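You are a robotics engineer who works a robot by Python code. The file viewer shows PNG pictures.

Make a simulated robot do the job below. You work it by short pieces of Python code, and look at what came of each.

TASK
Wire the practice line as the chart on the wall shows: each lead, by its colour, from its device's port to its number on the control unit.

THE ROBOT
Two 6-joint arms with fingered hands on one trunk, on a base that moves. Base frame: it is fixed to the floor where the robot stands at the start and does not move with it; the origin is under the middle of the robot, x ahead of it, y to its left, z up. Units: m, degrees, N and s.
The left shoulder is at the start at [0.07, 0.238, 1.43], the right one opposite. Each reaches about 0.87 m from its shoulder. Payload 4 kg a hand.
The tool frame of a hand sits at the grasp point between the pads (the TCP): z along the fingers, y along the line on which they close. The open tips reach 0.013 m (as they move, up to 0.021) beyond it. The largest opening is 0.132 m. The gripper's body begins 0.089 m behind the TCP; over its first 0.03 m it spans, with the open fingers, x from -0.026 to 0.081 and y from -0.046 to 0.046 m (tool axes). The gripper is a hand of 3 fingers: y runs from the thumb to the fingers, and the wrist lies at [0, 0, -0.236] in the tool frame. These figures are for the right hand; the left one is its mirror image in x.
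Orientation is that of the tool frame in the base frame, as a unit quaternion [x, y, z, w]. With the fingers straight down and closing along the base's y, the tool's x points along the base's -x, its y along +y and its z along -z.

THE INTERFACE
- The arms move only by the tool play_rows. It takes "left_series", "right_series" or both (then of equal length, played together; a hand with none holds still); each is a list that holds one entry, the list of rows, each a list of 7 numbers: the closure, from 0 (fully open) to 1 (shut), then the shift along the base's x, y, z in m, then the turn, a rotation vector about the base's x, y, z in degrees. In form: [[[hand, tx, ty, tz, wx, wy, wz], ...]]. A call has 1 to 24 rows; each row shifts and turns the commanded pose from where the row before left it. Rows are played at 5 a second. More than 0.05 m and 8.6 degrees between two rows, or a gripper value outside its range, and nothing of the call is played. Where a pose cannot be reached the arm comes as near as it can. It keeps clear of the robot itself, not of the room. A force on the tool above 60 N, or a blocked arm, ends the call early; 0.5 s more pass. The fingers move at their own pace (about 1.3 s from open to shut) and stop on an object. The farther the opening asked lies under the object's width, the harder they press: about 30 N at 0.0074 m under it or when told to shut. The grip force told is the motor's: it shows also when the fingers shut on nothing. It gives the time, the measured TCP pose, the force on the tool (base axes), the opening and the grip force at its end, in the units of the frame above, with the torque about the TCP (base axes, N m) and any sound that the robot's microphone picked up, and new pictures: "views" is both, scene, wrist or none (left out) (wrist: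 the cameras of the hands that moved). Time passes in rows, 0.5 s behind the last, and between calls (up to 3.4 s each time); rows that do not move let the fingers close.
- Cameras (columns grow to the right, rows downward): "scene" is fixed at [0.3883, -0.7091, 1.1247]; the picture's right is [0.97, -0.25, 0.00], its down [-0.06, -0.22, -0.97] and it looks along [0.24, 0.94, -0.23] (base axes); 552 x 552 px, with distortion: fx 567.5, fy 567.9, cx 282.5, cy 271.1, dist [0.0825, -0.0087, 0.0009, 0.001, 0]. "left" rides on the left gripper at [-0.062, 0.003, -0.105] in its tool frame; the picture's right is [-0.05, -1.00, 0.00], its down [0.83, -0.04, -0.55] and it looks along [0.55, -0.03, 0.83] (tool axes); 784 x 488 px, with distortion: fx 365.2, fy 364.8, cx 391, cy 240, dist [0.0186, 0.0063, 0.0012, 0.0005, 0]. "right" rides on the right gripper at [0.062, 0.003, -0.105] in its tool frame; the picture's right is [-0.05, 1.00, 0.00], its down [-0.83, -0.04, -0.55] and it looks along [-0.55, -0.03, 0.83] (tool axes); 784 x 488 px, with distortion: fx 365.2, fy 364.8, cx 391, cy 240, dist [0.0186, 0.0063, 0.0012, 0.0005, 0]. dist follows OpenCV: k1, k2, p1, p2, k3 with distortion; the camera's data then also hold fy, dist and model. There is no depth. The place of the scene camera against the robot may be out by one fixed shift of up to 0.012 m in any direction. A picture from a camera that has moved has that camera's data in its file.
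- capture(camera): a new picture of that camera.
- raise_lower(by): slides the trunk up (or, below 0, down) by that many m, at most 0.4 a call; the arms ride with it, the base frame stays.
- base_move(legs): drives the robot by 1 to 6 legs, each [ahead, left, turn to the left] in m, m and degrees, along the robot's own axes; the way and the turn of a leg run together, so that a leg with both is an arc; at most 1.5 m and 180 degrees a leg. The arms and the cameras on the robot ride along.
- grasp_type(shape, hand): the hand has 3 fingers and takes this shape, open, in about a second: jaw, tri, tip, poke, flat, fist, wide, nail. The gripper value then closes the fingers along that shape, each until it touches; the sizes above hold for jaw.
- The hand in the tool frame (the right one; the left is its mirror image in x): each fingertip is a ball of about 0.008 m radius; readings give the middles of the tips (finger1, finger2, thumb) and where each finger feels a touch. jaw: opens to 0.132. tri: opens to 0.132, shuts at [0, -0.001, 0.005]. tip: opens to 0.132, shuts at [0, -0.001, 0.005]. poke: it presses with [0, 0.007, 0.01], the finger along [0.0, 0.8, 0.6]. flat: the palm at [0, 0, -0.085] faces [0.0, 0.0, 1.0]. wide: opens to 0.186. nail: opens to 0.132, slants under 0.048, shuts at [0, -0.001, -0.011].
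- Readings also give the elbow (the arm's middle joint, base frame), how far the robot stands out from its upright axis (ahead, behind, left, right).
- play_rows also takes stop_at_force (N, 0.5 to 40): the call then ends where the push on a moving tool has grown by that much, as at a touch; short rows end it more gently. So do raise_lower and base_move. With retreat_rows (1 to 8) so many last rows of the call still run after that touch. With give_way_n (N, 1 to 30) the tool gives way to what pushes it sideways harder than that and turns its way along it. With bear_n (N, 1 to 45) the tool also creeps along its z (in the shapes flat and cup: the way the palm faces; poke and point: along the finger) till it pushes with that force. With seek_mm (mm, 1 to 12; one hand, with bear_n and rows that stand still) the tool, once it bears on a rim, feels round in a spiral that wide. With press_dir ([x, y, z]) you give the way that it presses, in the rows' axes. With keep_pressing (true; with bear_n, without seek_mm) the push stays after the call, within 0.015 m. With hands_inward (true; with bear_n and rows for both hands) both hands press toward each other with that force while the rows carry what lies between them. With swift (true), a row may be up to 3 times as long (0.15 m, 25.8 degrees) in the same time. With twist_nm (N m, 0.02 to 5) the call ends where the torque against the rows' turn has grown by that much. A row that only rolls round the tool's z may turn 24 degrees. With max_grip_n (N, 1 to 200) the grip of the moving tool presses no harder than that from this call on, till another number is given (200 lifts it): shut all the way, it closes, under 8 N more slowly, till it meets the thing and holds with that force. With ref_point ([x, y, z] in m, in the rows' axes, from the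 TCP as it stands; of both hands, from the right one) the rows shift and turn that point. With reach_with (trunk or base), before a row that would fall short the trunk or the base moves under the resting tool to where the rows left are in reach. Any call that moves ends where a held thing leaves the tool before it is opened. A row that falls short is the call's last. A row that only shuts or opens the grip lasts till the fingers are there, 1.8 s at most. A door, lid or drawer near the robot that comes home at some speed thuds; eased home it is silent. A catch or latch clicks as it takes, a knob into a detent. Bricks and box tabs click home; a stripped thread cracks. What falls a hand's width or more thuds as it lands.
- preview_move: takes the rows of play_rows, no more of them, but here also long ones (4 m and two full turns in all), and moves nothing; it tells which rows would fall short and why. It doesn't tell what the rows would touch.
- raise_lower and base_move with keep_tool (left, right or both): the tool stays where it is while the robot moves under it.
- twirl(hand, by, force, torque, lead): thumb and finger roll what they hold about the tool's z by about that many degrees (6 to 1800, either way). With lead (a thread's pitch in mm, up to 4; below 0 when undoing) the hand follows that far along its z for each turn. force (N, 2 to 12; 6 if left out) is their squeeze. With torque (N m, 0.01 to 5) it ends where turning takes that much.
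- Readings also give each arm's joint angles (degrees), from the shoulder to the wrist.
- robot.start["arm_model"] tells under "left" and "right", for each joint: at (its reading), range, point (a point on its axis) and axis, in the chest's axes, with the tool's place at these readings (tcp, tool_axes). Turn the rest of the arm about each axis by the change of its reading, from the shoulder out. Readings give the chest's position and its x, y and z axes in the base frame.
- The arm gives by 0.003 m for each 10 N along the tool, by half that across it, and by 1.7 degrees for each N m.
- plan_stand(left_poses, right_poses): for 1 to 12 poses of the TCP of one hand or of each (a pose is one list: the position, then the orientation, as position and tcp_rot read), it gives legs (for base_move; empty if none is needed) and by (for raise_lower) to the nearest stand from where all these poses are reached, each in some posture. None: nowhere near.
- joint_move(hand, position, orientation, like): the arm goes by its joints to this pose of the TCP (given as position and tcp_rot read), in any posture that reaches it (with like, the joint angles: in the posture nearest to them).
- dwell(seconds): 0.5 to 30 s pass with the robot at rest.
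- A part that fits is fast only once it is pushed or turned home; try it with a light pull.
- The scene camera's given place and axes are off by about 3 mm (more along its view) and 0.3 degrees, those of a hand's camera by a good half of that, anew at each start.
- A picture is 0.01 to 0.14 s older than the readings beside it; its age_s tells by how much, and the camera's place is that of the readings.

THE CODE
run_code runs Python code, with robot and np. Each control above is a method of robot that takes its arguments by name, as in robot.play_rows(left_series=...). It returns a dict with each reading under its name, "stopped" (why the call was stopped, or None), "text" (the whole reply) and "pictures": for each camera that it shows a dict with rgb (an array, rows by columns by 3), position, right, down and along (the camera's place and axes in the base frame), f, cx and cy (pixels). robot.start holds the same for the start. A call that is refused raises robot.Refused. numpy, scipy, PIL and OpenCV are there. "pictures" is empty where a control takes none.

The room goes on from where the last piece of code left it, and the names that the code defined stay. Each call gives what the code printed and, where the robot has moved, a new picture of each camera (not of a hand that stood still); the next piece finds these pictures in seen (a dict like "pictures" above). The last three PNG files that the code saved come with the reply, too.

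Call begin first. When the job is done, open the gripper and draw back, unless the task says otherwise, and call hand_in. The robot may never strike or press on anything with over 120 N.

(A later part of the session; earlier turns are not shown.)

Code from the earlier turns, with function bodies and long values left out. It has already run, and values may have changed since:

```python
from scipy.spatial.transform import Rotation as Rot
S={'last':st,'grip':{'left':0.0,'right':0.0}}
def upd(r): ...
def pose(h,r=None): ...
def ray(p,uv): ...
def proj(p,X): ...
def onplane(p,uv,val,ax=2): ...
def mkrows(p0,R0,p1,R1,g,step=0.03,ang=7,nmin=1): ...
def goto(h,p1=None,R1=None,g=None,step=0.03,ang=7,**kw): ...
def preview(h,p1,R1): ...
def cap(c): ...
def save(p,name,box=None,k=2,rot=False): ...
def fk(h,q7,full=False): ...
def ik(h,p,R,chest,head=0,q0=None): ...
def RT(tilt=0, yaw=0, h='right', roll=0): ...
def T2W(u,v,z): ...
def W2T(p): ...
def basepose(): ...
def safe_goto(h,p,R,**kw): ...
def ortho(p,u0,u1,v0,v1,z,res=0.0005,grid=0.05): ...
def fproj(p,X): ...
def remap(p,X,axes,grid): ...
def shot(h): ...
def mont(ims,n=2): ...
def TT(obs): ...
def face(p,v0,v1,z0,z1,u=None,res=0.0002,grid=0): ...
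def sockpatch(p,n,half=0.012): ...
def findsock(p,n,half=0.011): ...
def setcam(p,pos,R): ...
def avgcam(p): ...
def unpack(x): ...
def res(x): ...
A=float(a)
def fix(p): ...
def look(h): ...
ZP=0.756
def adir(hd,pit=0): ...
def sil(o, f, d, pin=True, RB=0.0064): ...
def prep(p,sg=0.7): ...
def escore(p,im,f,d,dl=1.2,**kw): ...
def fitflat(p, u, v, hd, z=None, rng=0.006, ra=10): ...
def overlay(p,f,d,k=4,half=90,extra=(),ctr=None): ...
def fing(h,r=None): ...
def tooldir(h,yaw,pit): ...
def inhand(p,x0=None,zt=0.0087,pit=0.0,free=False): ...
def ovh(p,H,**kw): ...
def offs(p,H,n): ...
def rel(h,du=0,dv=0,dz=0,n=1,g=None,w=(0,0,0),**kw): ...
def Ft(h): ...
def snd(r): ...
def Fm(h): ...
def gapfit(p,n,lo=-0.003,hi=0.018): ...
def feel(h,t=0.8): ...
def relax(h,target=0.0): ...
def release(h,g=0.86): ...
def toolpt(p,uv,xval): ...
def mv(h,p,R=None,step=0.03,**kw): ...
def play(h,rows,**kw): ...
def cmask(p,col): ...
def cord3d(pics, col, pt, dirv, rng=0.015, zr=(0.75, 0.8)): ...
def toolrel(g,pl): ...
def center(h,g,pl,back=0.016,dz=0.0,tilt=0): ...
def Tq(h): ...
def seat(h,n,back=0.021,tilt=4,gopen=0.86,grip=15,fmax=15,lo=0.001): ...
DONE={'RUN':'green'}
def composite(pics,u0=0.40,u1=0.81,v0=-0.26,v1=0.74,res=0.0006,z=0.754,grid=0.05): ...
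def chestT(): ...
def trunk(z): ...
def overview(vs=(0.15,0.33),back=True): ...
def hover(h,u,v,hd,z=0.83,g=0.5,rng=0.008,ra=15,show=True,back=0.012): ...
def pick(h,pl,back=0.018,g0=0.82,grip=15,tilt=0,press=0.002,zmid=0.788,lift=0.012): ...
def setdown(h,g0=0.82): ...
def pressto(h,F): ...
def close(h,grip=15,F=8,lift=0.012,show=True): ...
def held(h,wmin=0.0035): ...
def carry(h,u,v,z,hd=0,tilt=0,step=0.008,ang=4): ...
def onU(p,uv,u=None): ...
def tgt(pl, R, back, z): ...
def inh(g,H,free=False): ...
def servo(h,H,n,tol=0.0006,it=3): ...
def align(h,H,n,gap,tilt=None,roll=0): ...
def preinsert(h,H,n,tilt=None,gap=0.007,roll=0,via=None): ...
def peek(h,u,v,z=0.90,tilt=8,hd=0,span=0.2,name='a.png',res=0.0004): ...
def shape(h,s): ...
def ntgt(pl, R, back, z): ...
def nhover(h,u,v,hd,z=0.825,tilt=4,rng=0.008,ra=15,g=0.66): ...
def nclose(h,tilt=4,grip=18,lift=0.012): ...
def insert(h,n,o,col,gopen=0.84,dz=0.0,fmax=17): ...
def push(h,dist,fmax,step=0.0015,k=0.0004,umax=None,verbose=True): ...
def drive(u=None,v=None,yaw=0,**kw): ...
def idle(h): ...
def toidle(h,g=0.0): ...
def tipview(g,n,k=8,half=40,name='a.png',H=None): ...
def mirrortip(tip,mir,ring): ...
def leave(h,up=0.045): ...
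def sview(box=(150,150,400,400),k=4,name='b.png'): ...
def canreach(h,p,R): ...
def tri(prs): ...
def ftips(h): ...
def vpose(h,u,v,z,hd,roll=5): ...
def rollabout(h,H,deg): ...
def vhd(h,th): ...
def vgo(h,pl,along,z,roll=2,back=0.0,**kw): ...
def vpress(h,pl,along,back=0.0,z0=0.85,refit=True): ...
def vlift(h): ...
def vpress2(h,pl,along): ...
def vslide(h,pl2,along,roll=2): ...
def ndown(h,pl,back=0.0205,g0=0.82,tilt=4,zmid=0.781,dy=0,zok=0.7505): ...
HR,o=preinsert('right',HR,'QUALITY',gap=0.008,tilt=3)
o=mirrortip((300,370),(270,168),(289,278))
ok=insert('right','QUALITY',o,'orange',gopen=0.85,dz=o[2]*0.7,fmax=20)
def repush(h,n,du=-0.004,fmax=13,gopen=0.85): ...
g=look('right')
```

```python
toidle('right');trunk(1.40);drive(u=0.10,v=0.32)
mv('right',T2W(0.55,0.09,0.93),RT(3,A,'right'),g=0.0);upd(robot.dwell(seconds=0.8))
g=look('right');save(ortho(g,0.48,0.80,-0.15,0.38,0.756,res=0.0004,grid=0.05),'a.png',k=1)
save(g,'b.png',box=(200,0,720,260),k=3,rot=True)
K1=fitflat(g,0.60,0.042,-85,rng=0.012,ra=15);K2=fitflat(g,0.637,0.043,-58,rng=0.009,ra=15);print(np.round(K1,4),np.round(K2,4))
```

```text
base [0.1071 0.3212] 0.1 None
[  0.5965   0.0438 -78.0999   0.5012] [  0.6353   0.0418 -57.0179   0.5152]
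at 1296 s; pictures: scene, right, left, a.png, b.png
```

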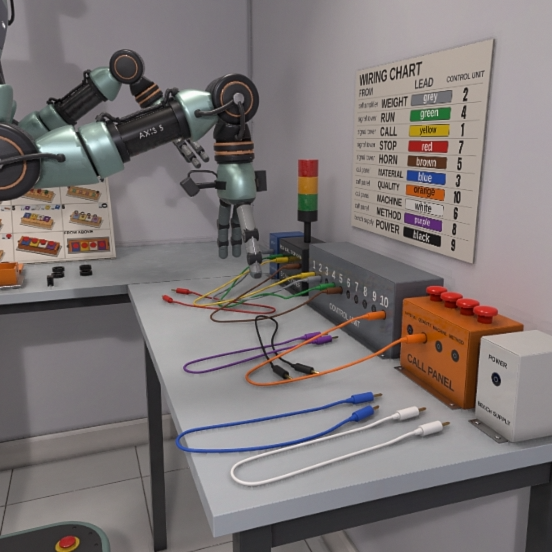

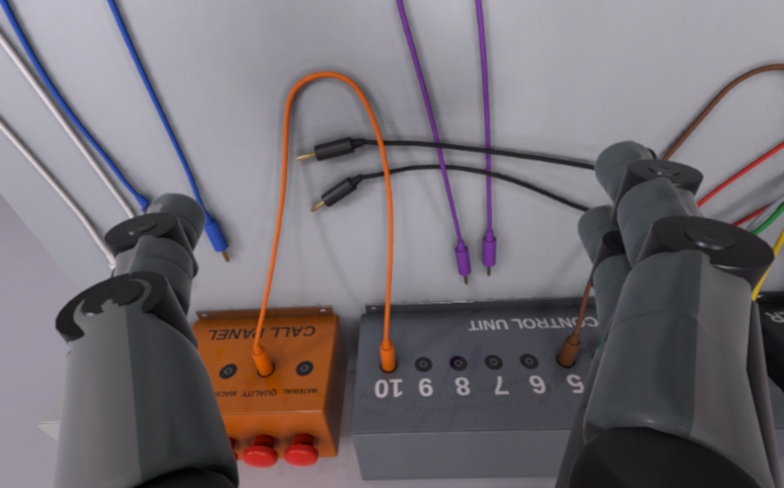

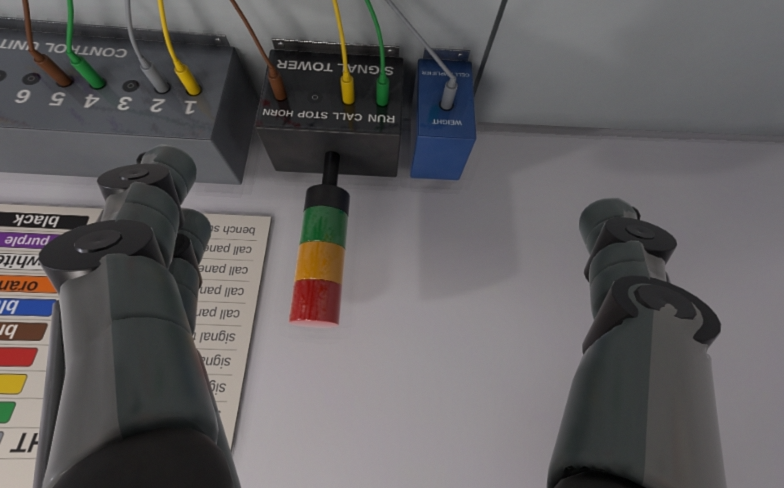

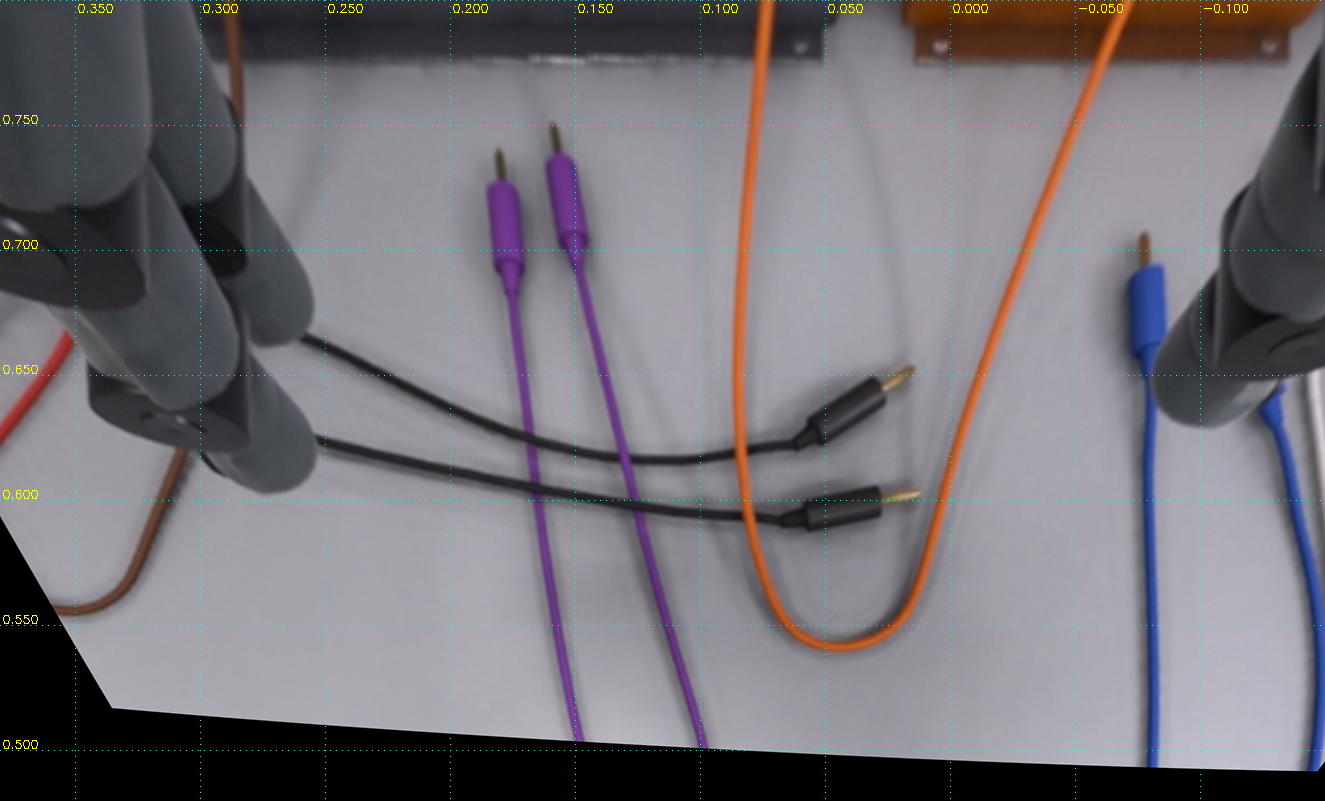

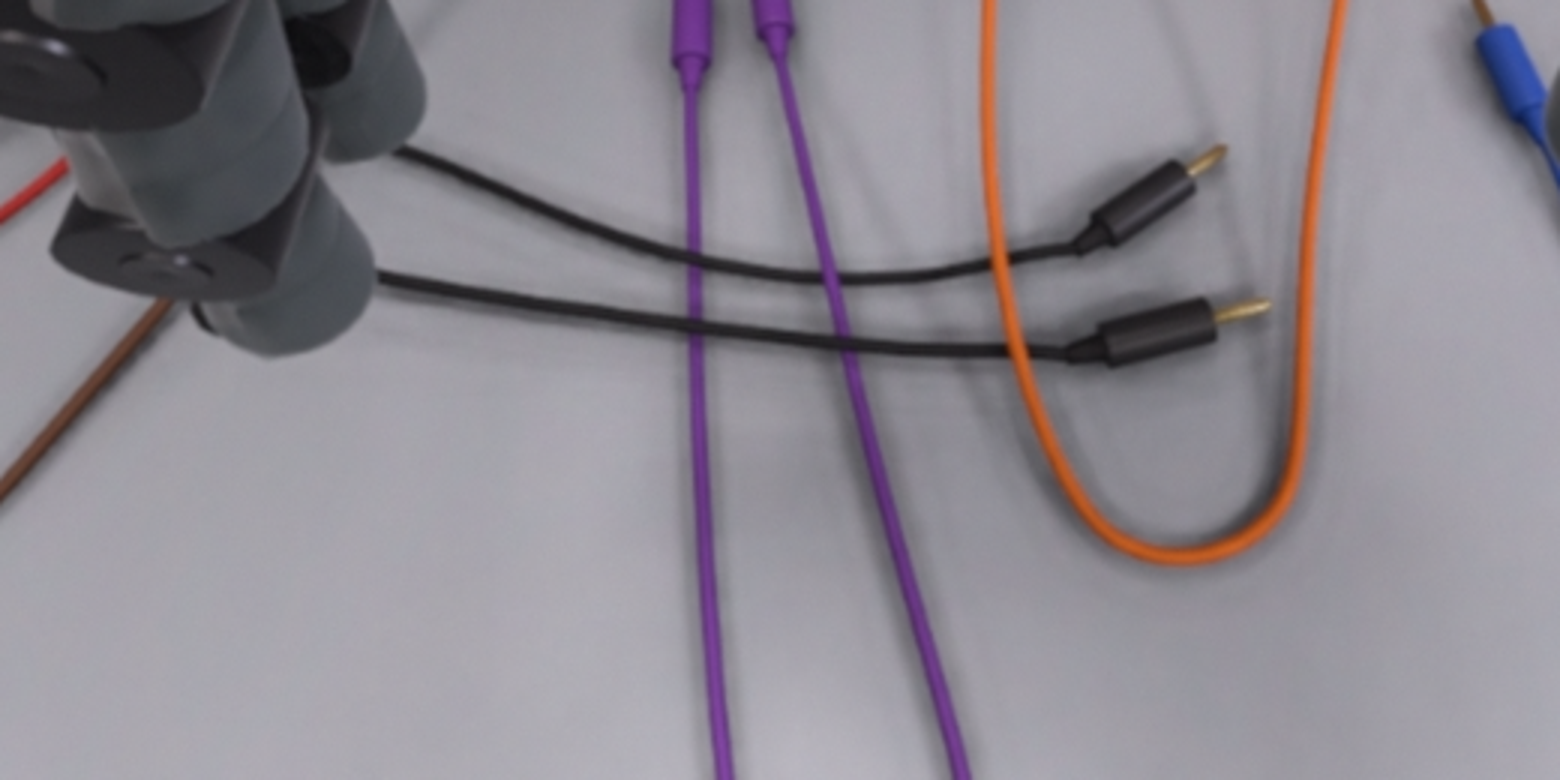

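```python
def ndown(h,pl,back=0.0205,g0=0.82,tilt=4,zmid=0.781,dy=0,zok=0.7505,roll=0):
    R=RT(tilt,A+pl[2]+dy,h,roll)
    play(h,[[g0,0,0,0,0,0,0]]*2)
    r=mv(h,ntgt(pl,R,back,zmid),R,step=0.006,stop_at_force=3);upd(robot.dwell(seconds=0.5))
    if r['stopped']: feel(h);raise RuntimeError('blocked above')
    g=look(h);pl=fitflat(g,*pl[:3],rng=0.003,ra=5);print('mid',toolrel(g,pl),round(pl[3],2))
    R=RT(tilt,A+pl[2]+dy,h,roll);e=W2T(ntgt(pl,R,back,zmid)-g['tp']);w=(R*g['tR'].inv()).as_rotvec(degrees=True)
    rel(h,e[0],e[1],0,n=2,w=w)
    r=rel(h,dz=0.751-zmid,n=int((zmid-0.751)/0.0023),stop_at_force=3);upd(robot.dwell(seconds=0.5))
    g=look(h);pl=fitflat(g,*pl[:3],rng=0.003,ra=5);z=W2T(g['tp'])[2];print('down z %.4f'%z,toolrel(g,pl),Fm(h),Tq(h),round(pl[3],2))
    if z>zok+tilt*0.0003+abs(roll)*0.0003:
        d=adir(pl[2]);save(overlay(g,T2W(pl[0],pl[1],ZP)+0.015*d,d,k=3,half=130),'a.png',k=1);fing(h);raise RuntimeError('stopped high')
    e=W2T(ntgt(pl,R,back,0)-g['tp'])
    if np.hypot(e[0],e[1])>0.0018: rel(h,e[0],e[1],0,n=2)
    return pl
trunk(1.36)
mv('right',T2W(0.597,0.055,0.87),RT(4,A-78,'right'),g=0.66)
g,pl=nhover('right',*K1[:3],rng=0.004,ra=5)
pl=ndown('right',pl,back=0.020,g0=0.85,roll=5)
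g=look('right');save(g,'b.png',k=1.2,rot=True);fing('right')
```

```text
plug [  0.5986   0.0426 -78.0824   0.4613]
mid front 16.4 lat@tcp -1.7 z 16.2 yaw 0.1 0.4
touch stop stopped in row 11 
down z 0.7511 front 19.3 lat@tcp -0.7 z -3.6 yaw 0.2 [-0.1  0.4  0.9] [ 0.01 -0.05 -0.03] 0.35
  w 0.0197 gf 0.1 tips [[0.0116, 0.0179, -0.011], [-0.0118, 0.0174, -0.0112], [0.0005, -0.0185, -0.0117]] touch [None, [-0.0102, 0.0318, -0.0071], None]
at 1310 s; pictures: scene, right, left, a.png, b.png
```

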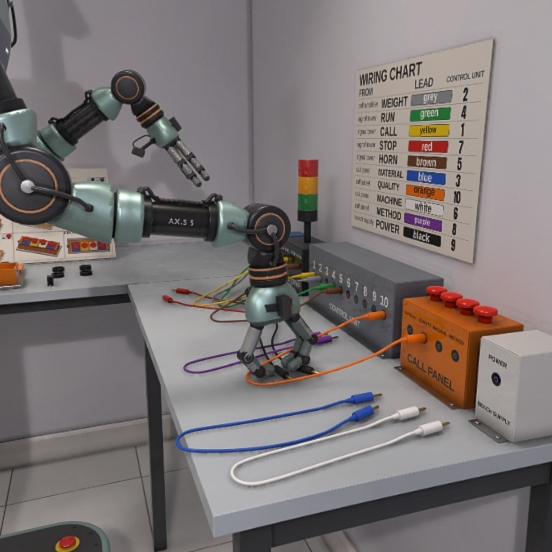

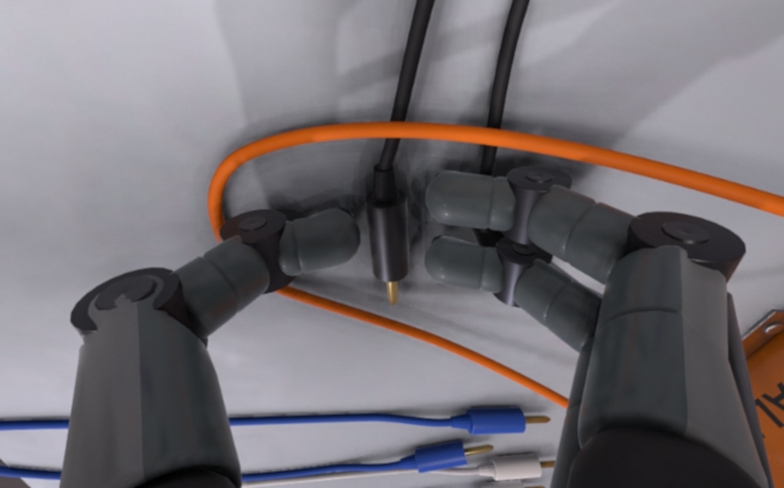

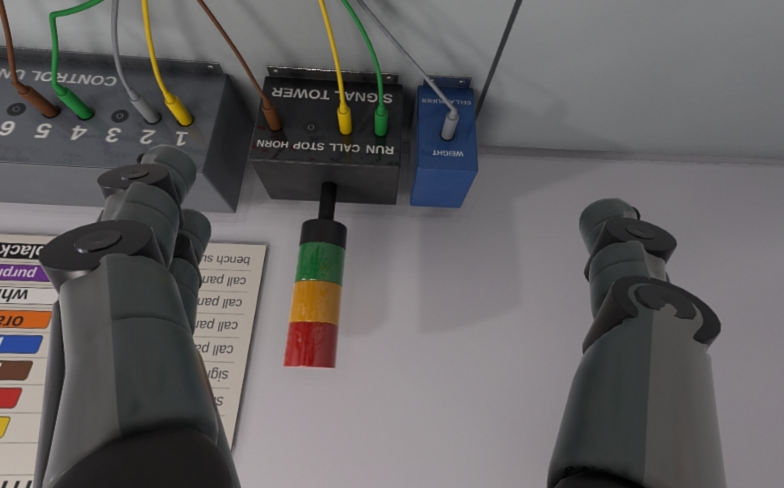

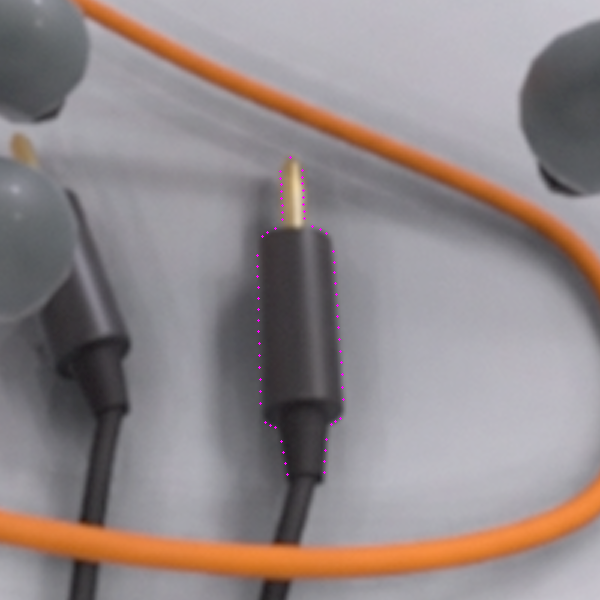

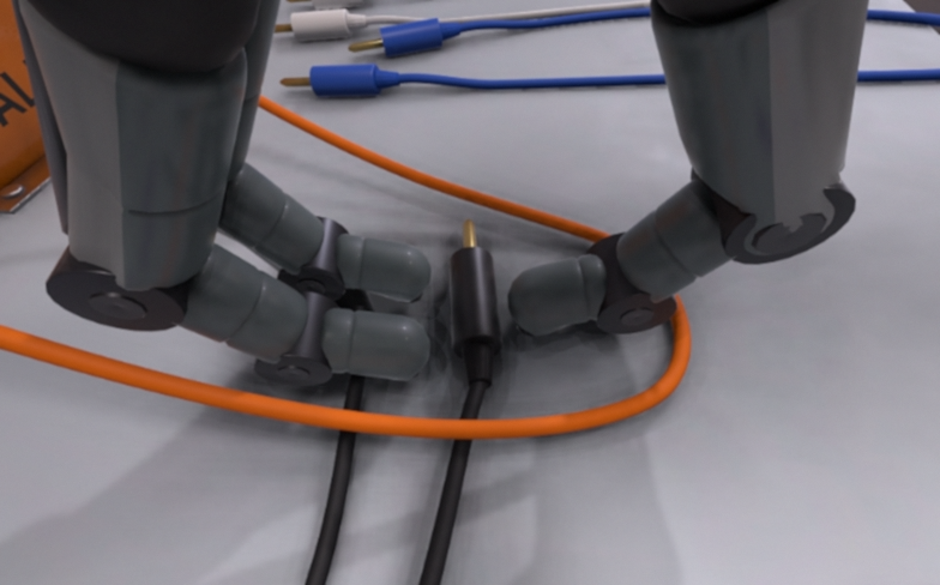

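```python
p,R=pose('right');w=adir(pl[2])*4
play('right',[[0.85,0,0,0,*map(float,w/2)]]*2,ref_point=[float(x) for x in R.apply([0,0,-0.005])])
HR=nclose('right');g=look('right');save(g,'b.png',k=1.2,rot=True)
```

```text
press 4.1 [-0.2 -0.5  2.6] zt -0.0073 gf 13.5
  w 0.0057 gf 18.0 tips [[0.0116, 0.01, -0.0105], [-0.0119, 0.0096, -0.0113], [0.0005, -0.0121, -0.013]] touch [[0.0096, 0.0045, -0.0091], [-0.0126, 0.0034, -0.0077], [-0.0019, -0.0074, -0.0074]]
inhand [18.07   -0.8823 -1.1431] 0.34 free [22.2328 -1.0955 -0.8773 -2.0237  2.8968] 0.38
at 1317 s; pictures: scene, right, a.png, b.png
```

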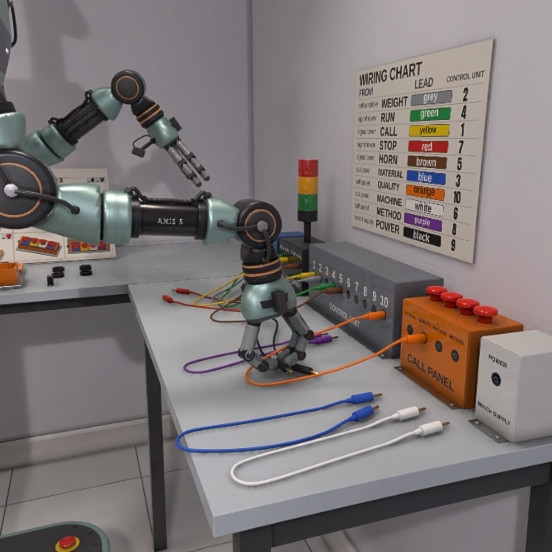

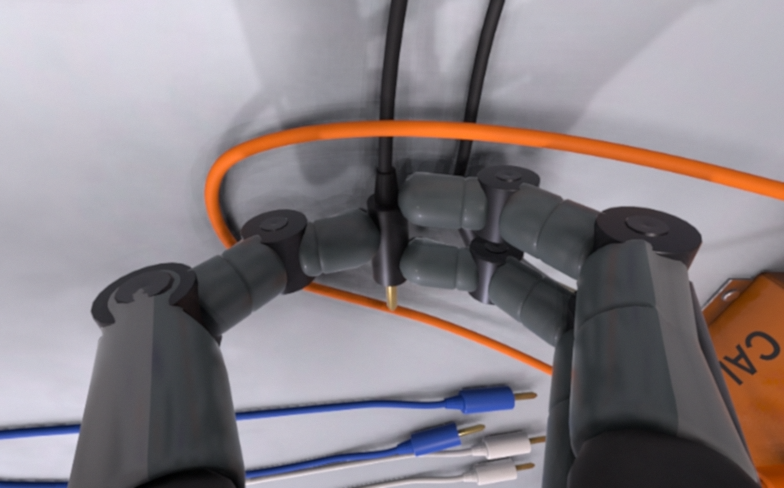

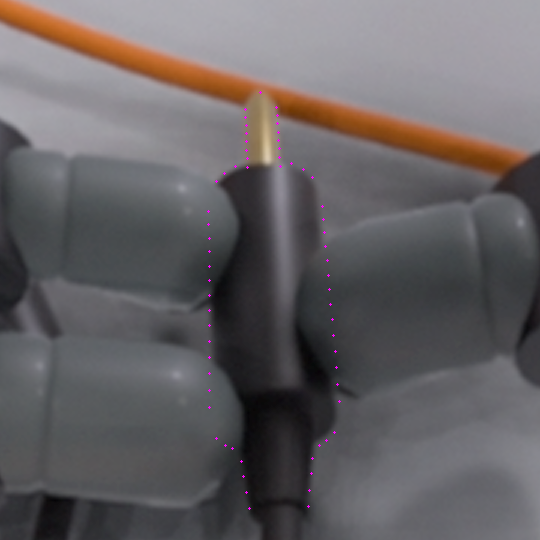

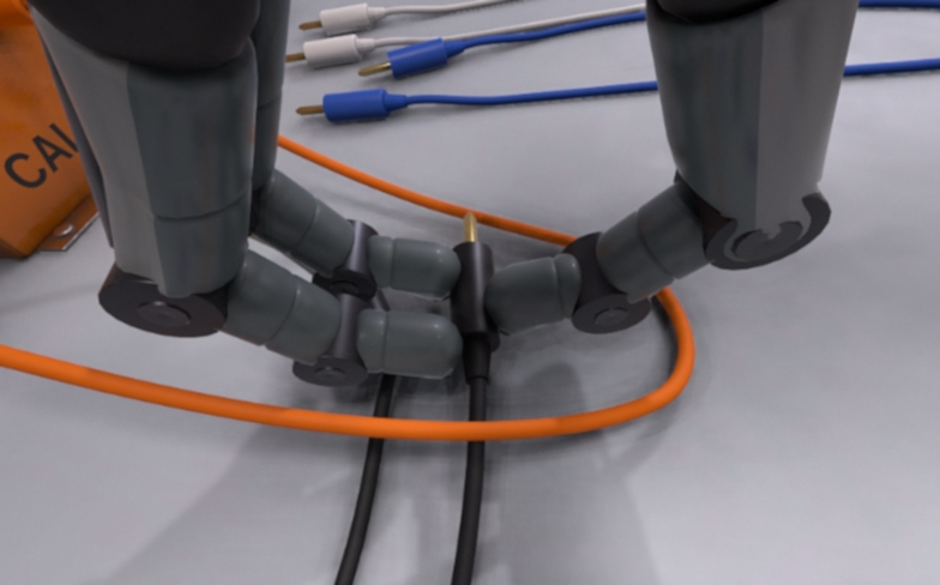

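```python
HR['zt']=-0.006
carry('right',0.60,0.04,0.785,hd=-85,tilt=4,step=0.005)
carry('right',0.60,-0.01,0.80,hd=-88,tilt=4,step=0.005);s1=cap('scene')
carry('right',0.60,-0.08,0.85,hd=-88,tilt=4,step=0.006);s2=cap('scene')
bx=(slice(270,410),slice(170,400))
save(np.vstack([s1['rgb'][bx],s2['rgb'][bx]]),'a.png',k=4.5)
```

```text
carry [-0.1  0.1  0.7] 0.0056;  carry [0.2 1.  0.6] 0.0056;  carry [0.9 0.7 0.4] 0.0049;
at 1327 s; pictures: scene, right, a.png
```

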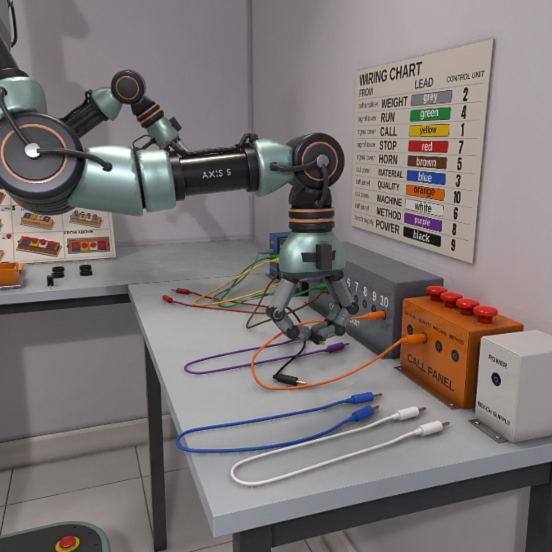

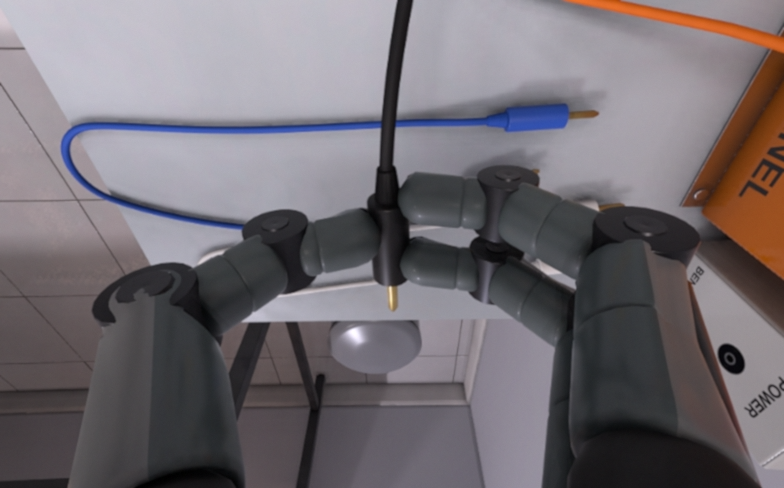

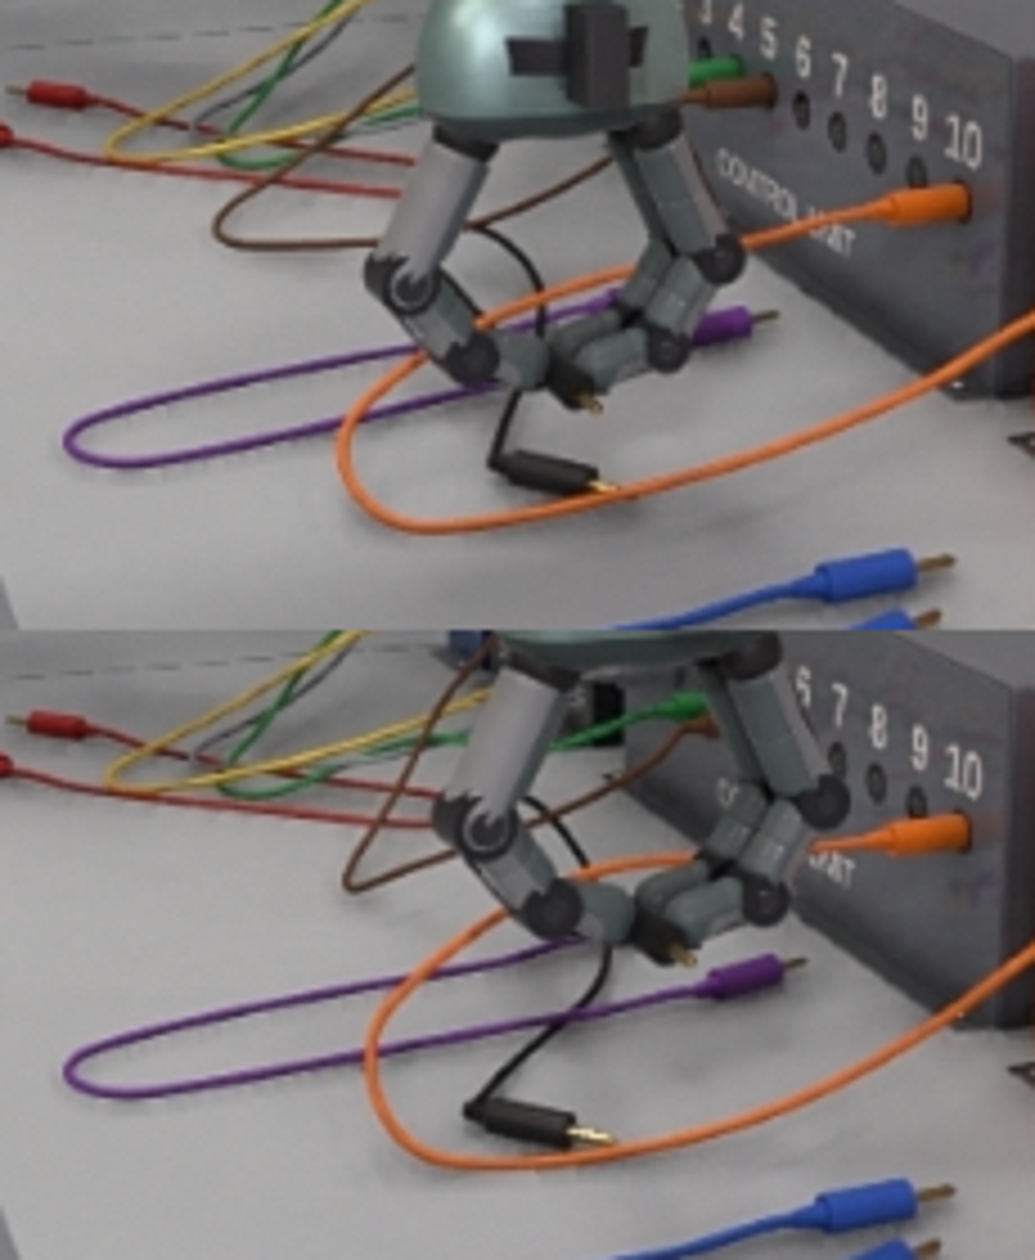

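```python
drive(u=0.10,v=0.17,keep_tool='right');held('right')
ims=[]
for (u_,v_,z_) in ((0.59,-0.14,0.91),(0.58,-0.19,0.97)):
    r=mv('right',T2W(u_,v_,z_),RT(8,A-88,'right'),step=0.006,stop_at_force=3);upd(robot.dwell(seconds=0.6));held('right');print(Fm('right'))
    ims.append(cap('scene')['rgb'][250:410,170:400])
    if r['stopped']:break
save(np.vstack(ims),'a.png',k=4.5)
```

```text
base [0.0956 0.1717] -0.0 None
[-0.   0.6 -0.3]
Traceback (most recent call last):
  File "code147", line 4, in <module>
    r=mv('right',T2W(u_,v_,z_),RT(8,A-88,'right'),step=0.006,stop_at_force=3);upd(robot.dwell(seconds=0.6));held('right');print(Fm('right'))
  File "code35", line 6, in mv
    if not t.startswith('every row'): raise RuntimeError(t[:500])
                                      ^^^^^^^^^^^^^^^^^^^^^^^^^^^
RuntimeError: right hand would fall short: row 2 (row 2: joint 5 at its end (1 is at the shoulder); short by 0.027 m and 0.0 degrees; the last pose is in reach with the trunk moved by 0.05 m; with reach_with the robot looks for a place from which the rows are in reach)
right fingertips at the last pose, as now bent (base frame): [[0.604, -0.119, 0.978], [0.607, -0.143, 0.981], [0.583, -0.134, 0.981]]
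at 1336 s; pictures: scene, right, left
```

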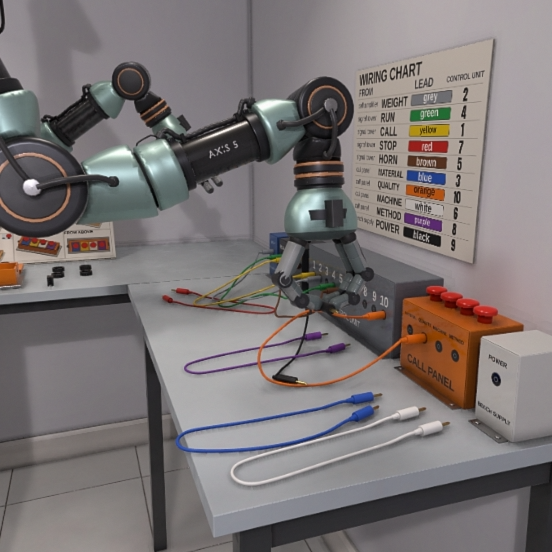

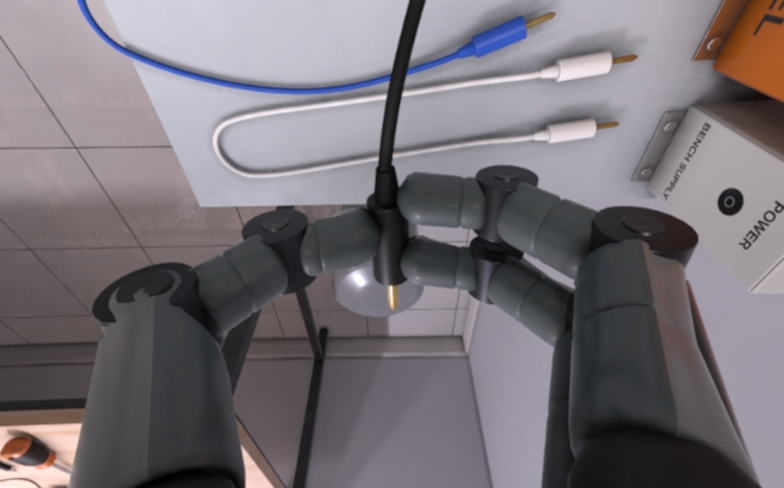

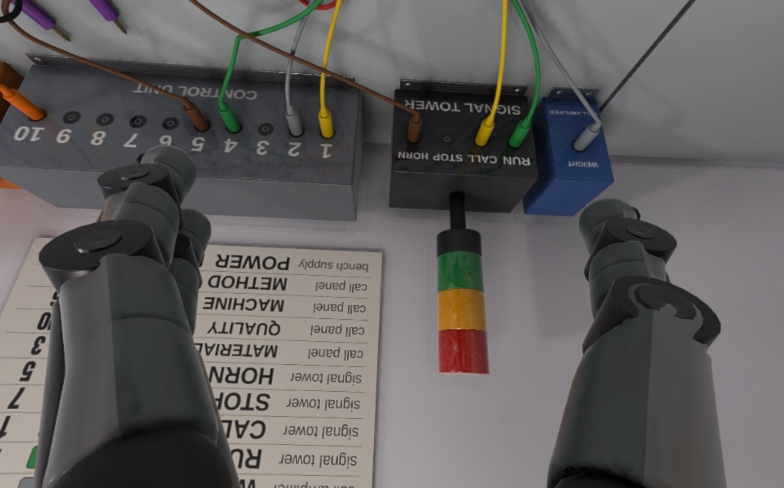

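```python
for a in ((0.56,0.40,0.93,15,-70),(0.58,0.42,0.92,15,-70),(0.58,0.42,0.90,10,-70)):
    ok,t=canreach('left',T2W(*a[:3]),RT(a[3],A+a[4],'left'))
    if ok: mv('left',T2W(*a[:3]),RT(a[3],A+a[4],'left'));print(a);break
upd(robot.dwell(seconds=0.5));g1=look('left')
r=upd(robot.raise_lower(by=0.08,stop_at_force=3,keep_tool='left')) if False else upd(robot.raise_lower(by=0.07,stop_at_force=3));print(r['stopped']);upd(robot.dwell(seconds=0.6));held('right');print(Fm('right'),W2T(pose('right')[0]))
g2=look('left')
save(np.vstack([g1['rgb'][::-1,::-1],g2['rgb'][::-1,::-1]]),'a.png',k=1.5)
```

```text
(0.56, 0.4, 0.93, 15, -70)
None
[ 0.6  0.7 -1.2] [ 0.5895 -0.1392  0.9789]
at 1345 s; pictures: scene, right, left, a.png
```

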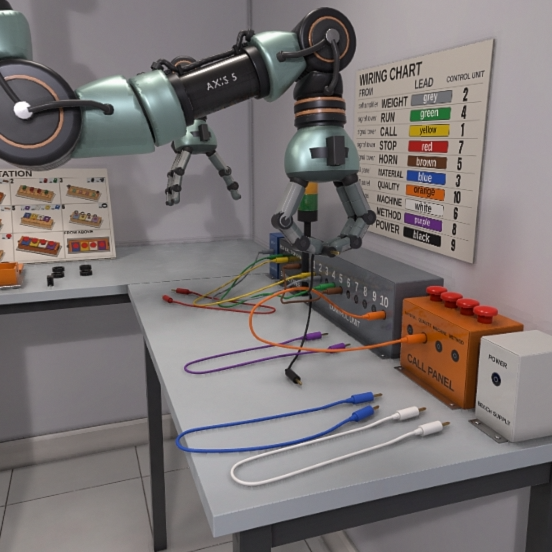

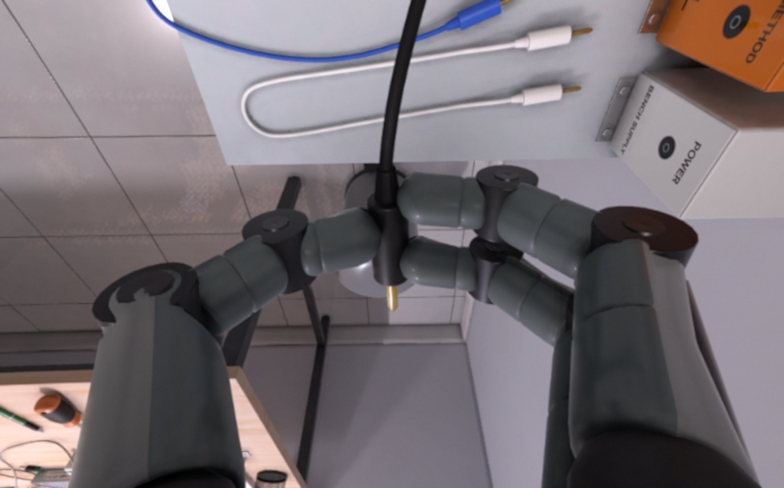

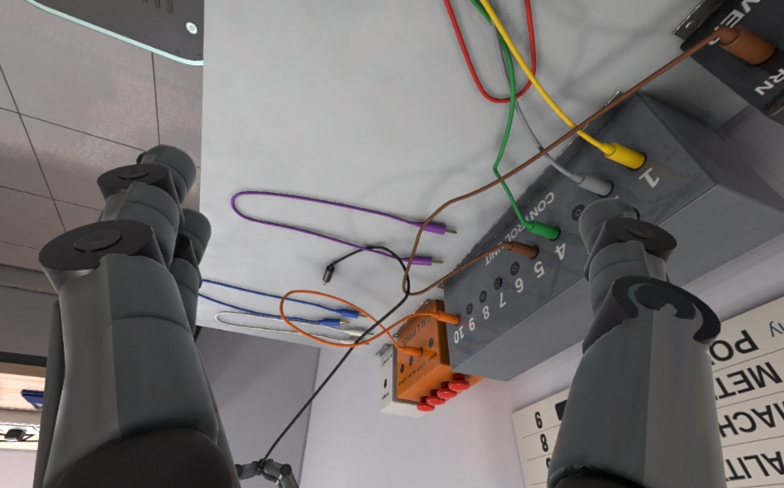

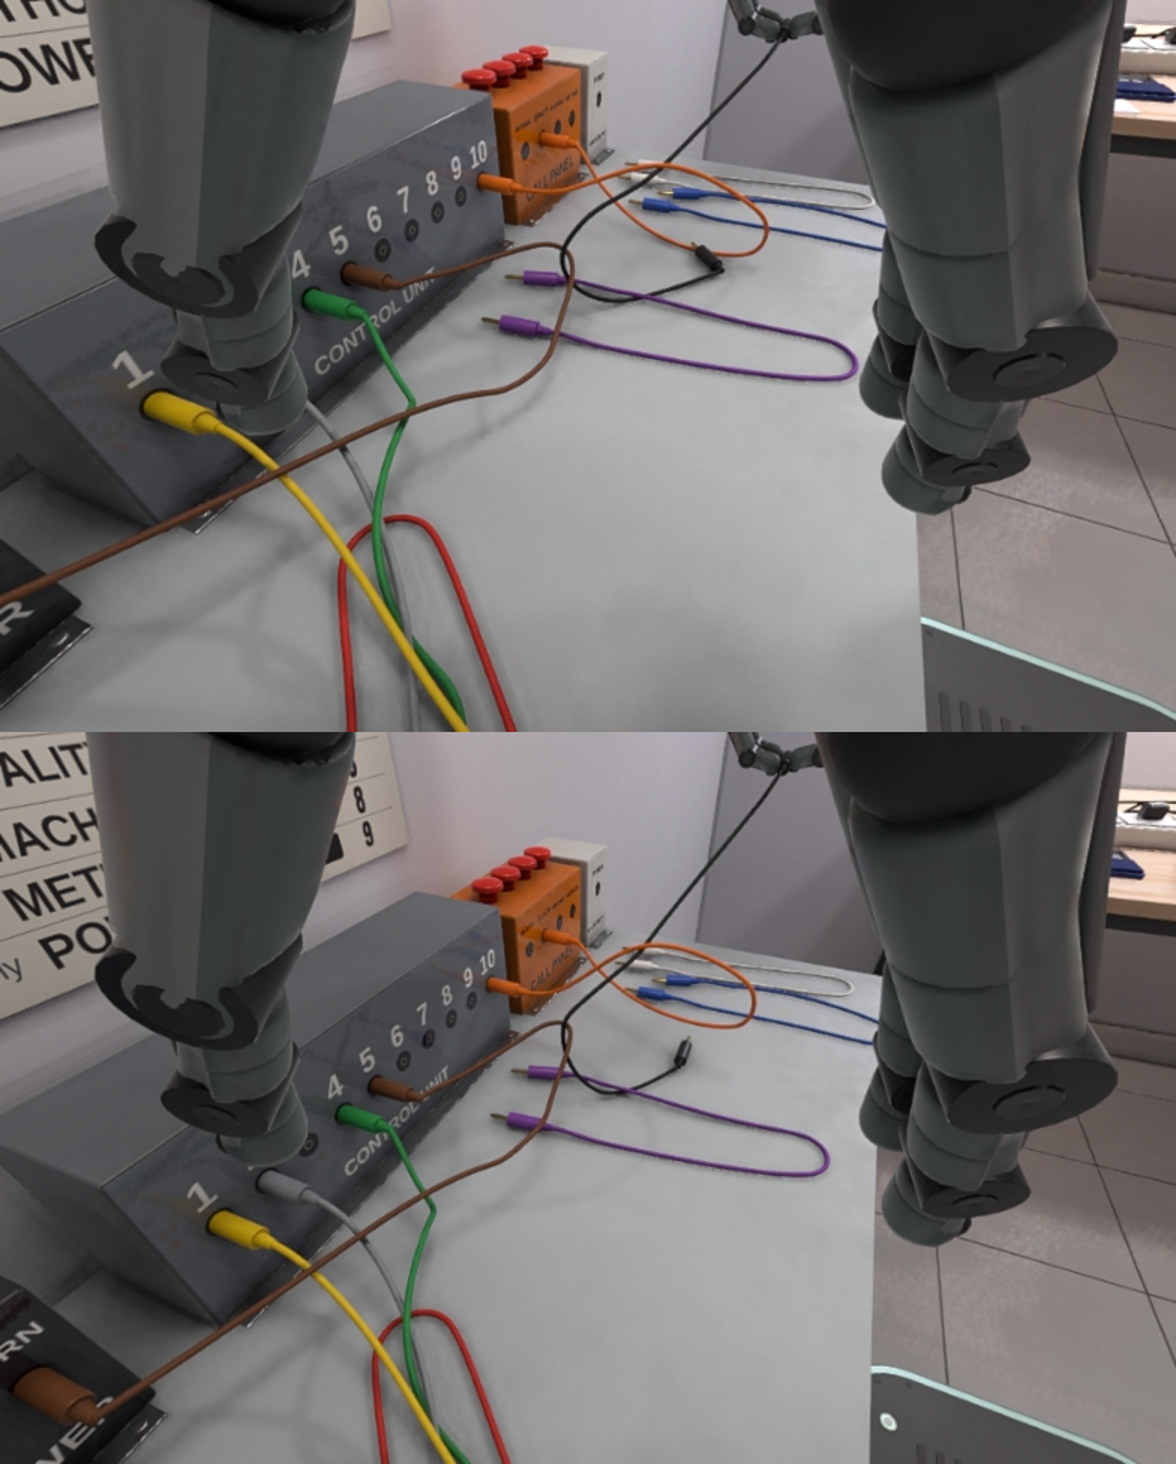

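```python
ims=[]
for (u_,v_,z_) in ((0.59,-0.21,0.99),(0.59,-0.28,1.0)):
    r=mv('right',T2W(u_,v_,z_),RT(12,A-88,'right'),step=0.006,stop_at_force=3);upd(robot.dwell(seconds=0.6));held('right');print(Fm('right'),S['last']['right_gripper_width'])
    ims.append(look('left')['rgb'][::-1,::-1][:330,150:600])
    if r['stopped']:break
save(np.vstack(ims),'a.png',k=2.3)
```

```text
[-0.  -0.3 -0.3] 0.004
[-0.1 -0.  -0.6] 0.004
at 1353 s; pictures: scene, right, a.png
```

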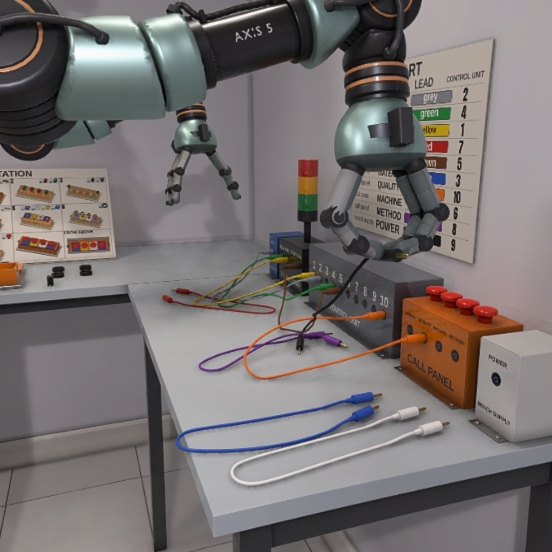

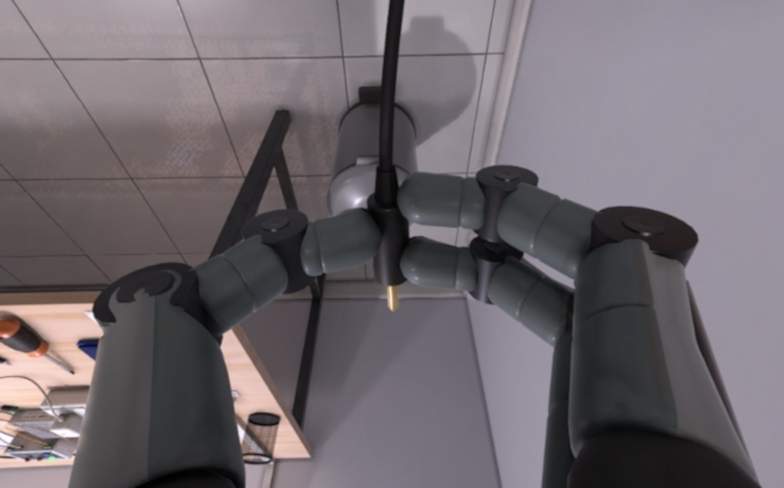

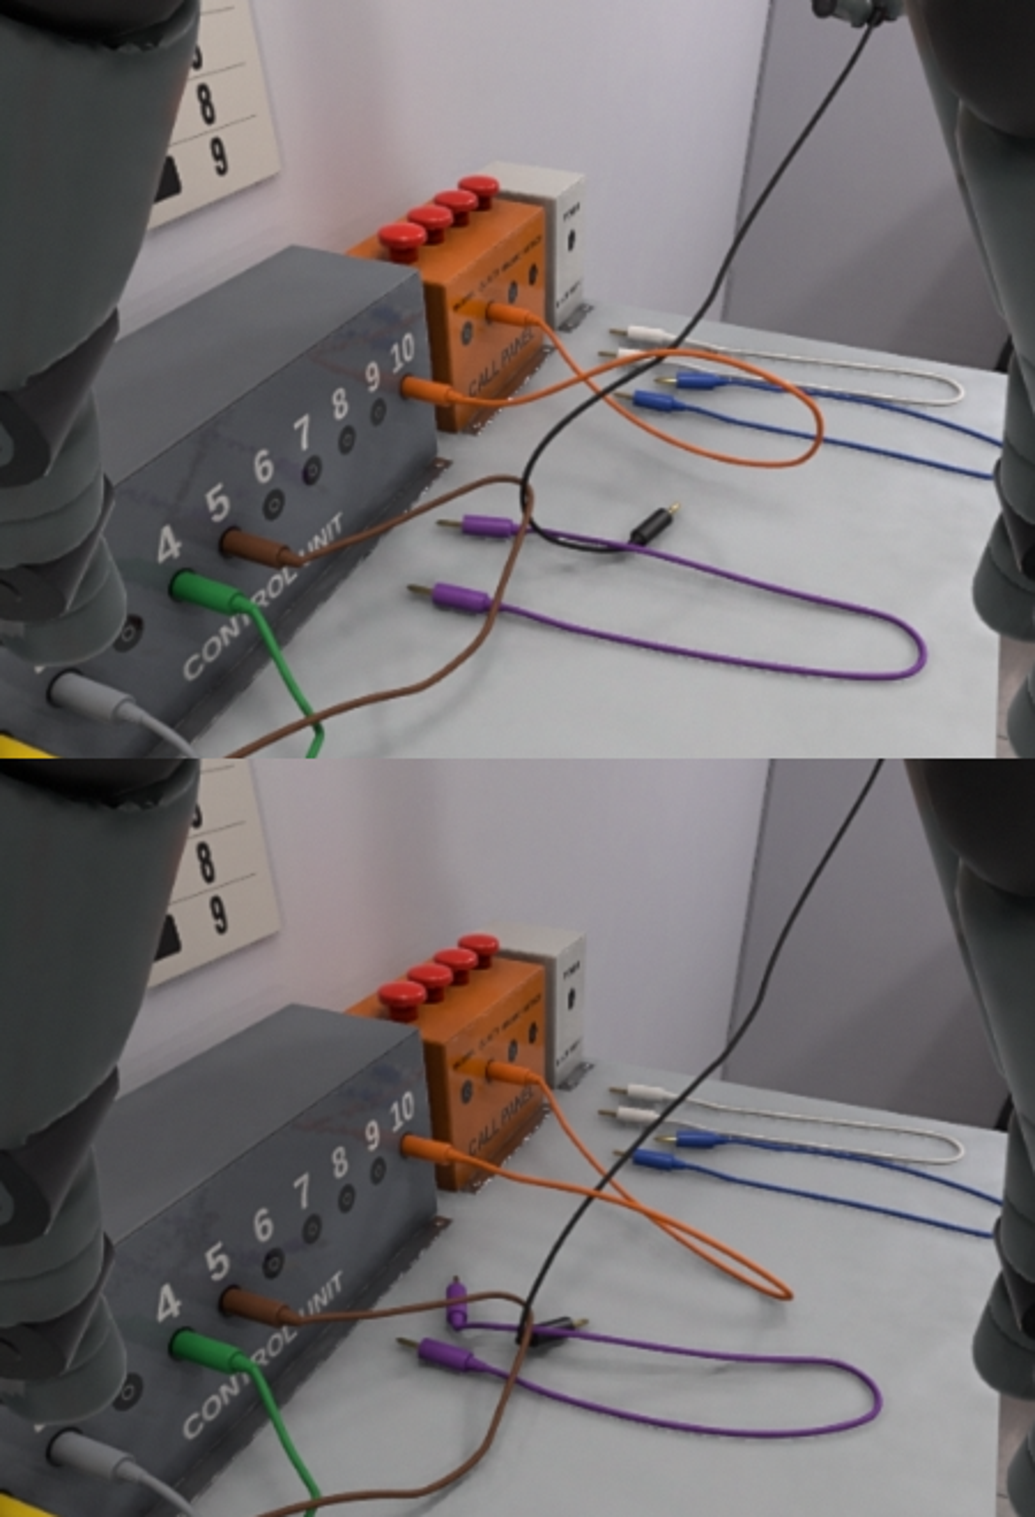

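```python
fing('right');g=look('right');print(inh(g,HR)['x'],inh(g,HR,True)['x']);save(ovh(g,HR,k=4),'a.png',k=1);sview((220,280,380,390),k=6)
```

```text
w 0.004 gf 17.3 tips [[0.0116, 0.01, -0.0105], [-0.0121, 0.0091, -0.0099], [0.0009, -0.0126, -0.0118]] touch [[0.0107, 0.0052, -0.009], [-0.0121, 0.0045, -0.0079], [-0.0018, -0.0072, -0.0075]]
[20.0013 -0.7039 -0.7123] [21.2971 -0.719  -0.5023 -3.3828  0.4914]
at 1353 s; pictures: a.png, b.png
```

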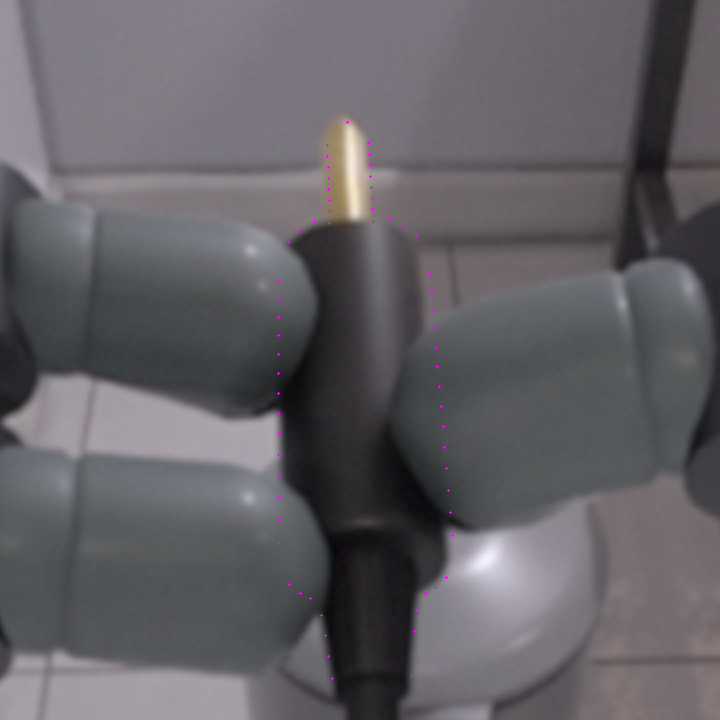

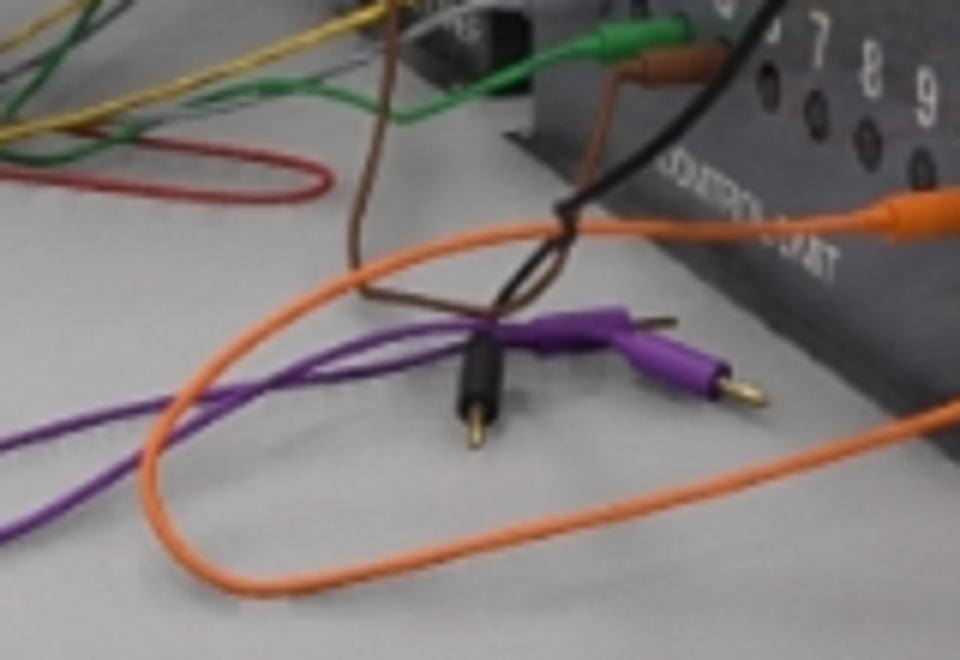

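```python
ims=[]
for (u_,v_,z_,t_) in ((0.60,-0.29,1.035,22),(0.61,-0.30,1.07,30)):
    R=Rot.from_rotvec(adir(90)*(-(t_-12)*0.8),degrees=True)*RT(t_,A-88,'right')
    r=mv('right',T2W(u_,v_,z_),R,step=0.005,stop_at_force=3);upd(robot.dwell(seconds=0.6));held('right');print(Fm('right'),S['last']['right_gripper_width'])
    ims.append(look('left')['rgb'][::-1,::-1][:330,150:600])
    if r['stopped']:break
save(np.vstack(ims),'a.png',k=2.3)
```

```text
[-0.1  0.4 -0.6] 0.004
[ 0.2 -0.1 -0.3] 0.0038
at 1361 s; pictures: scene, right, a.png
```

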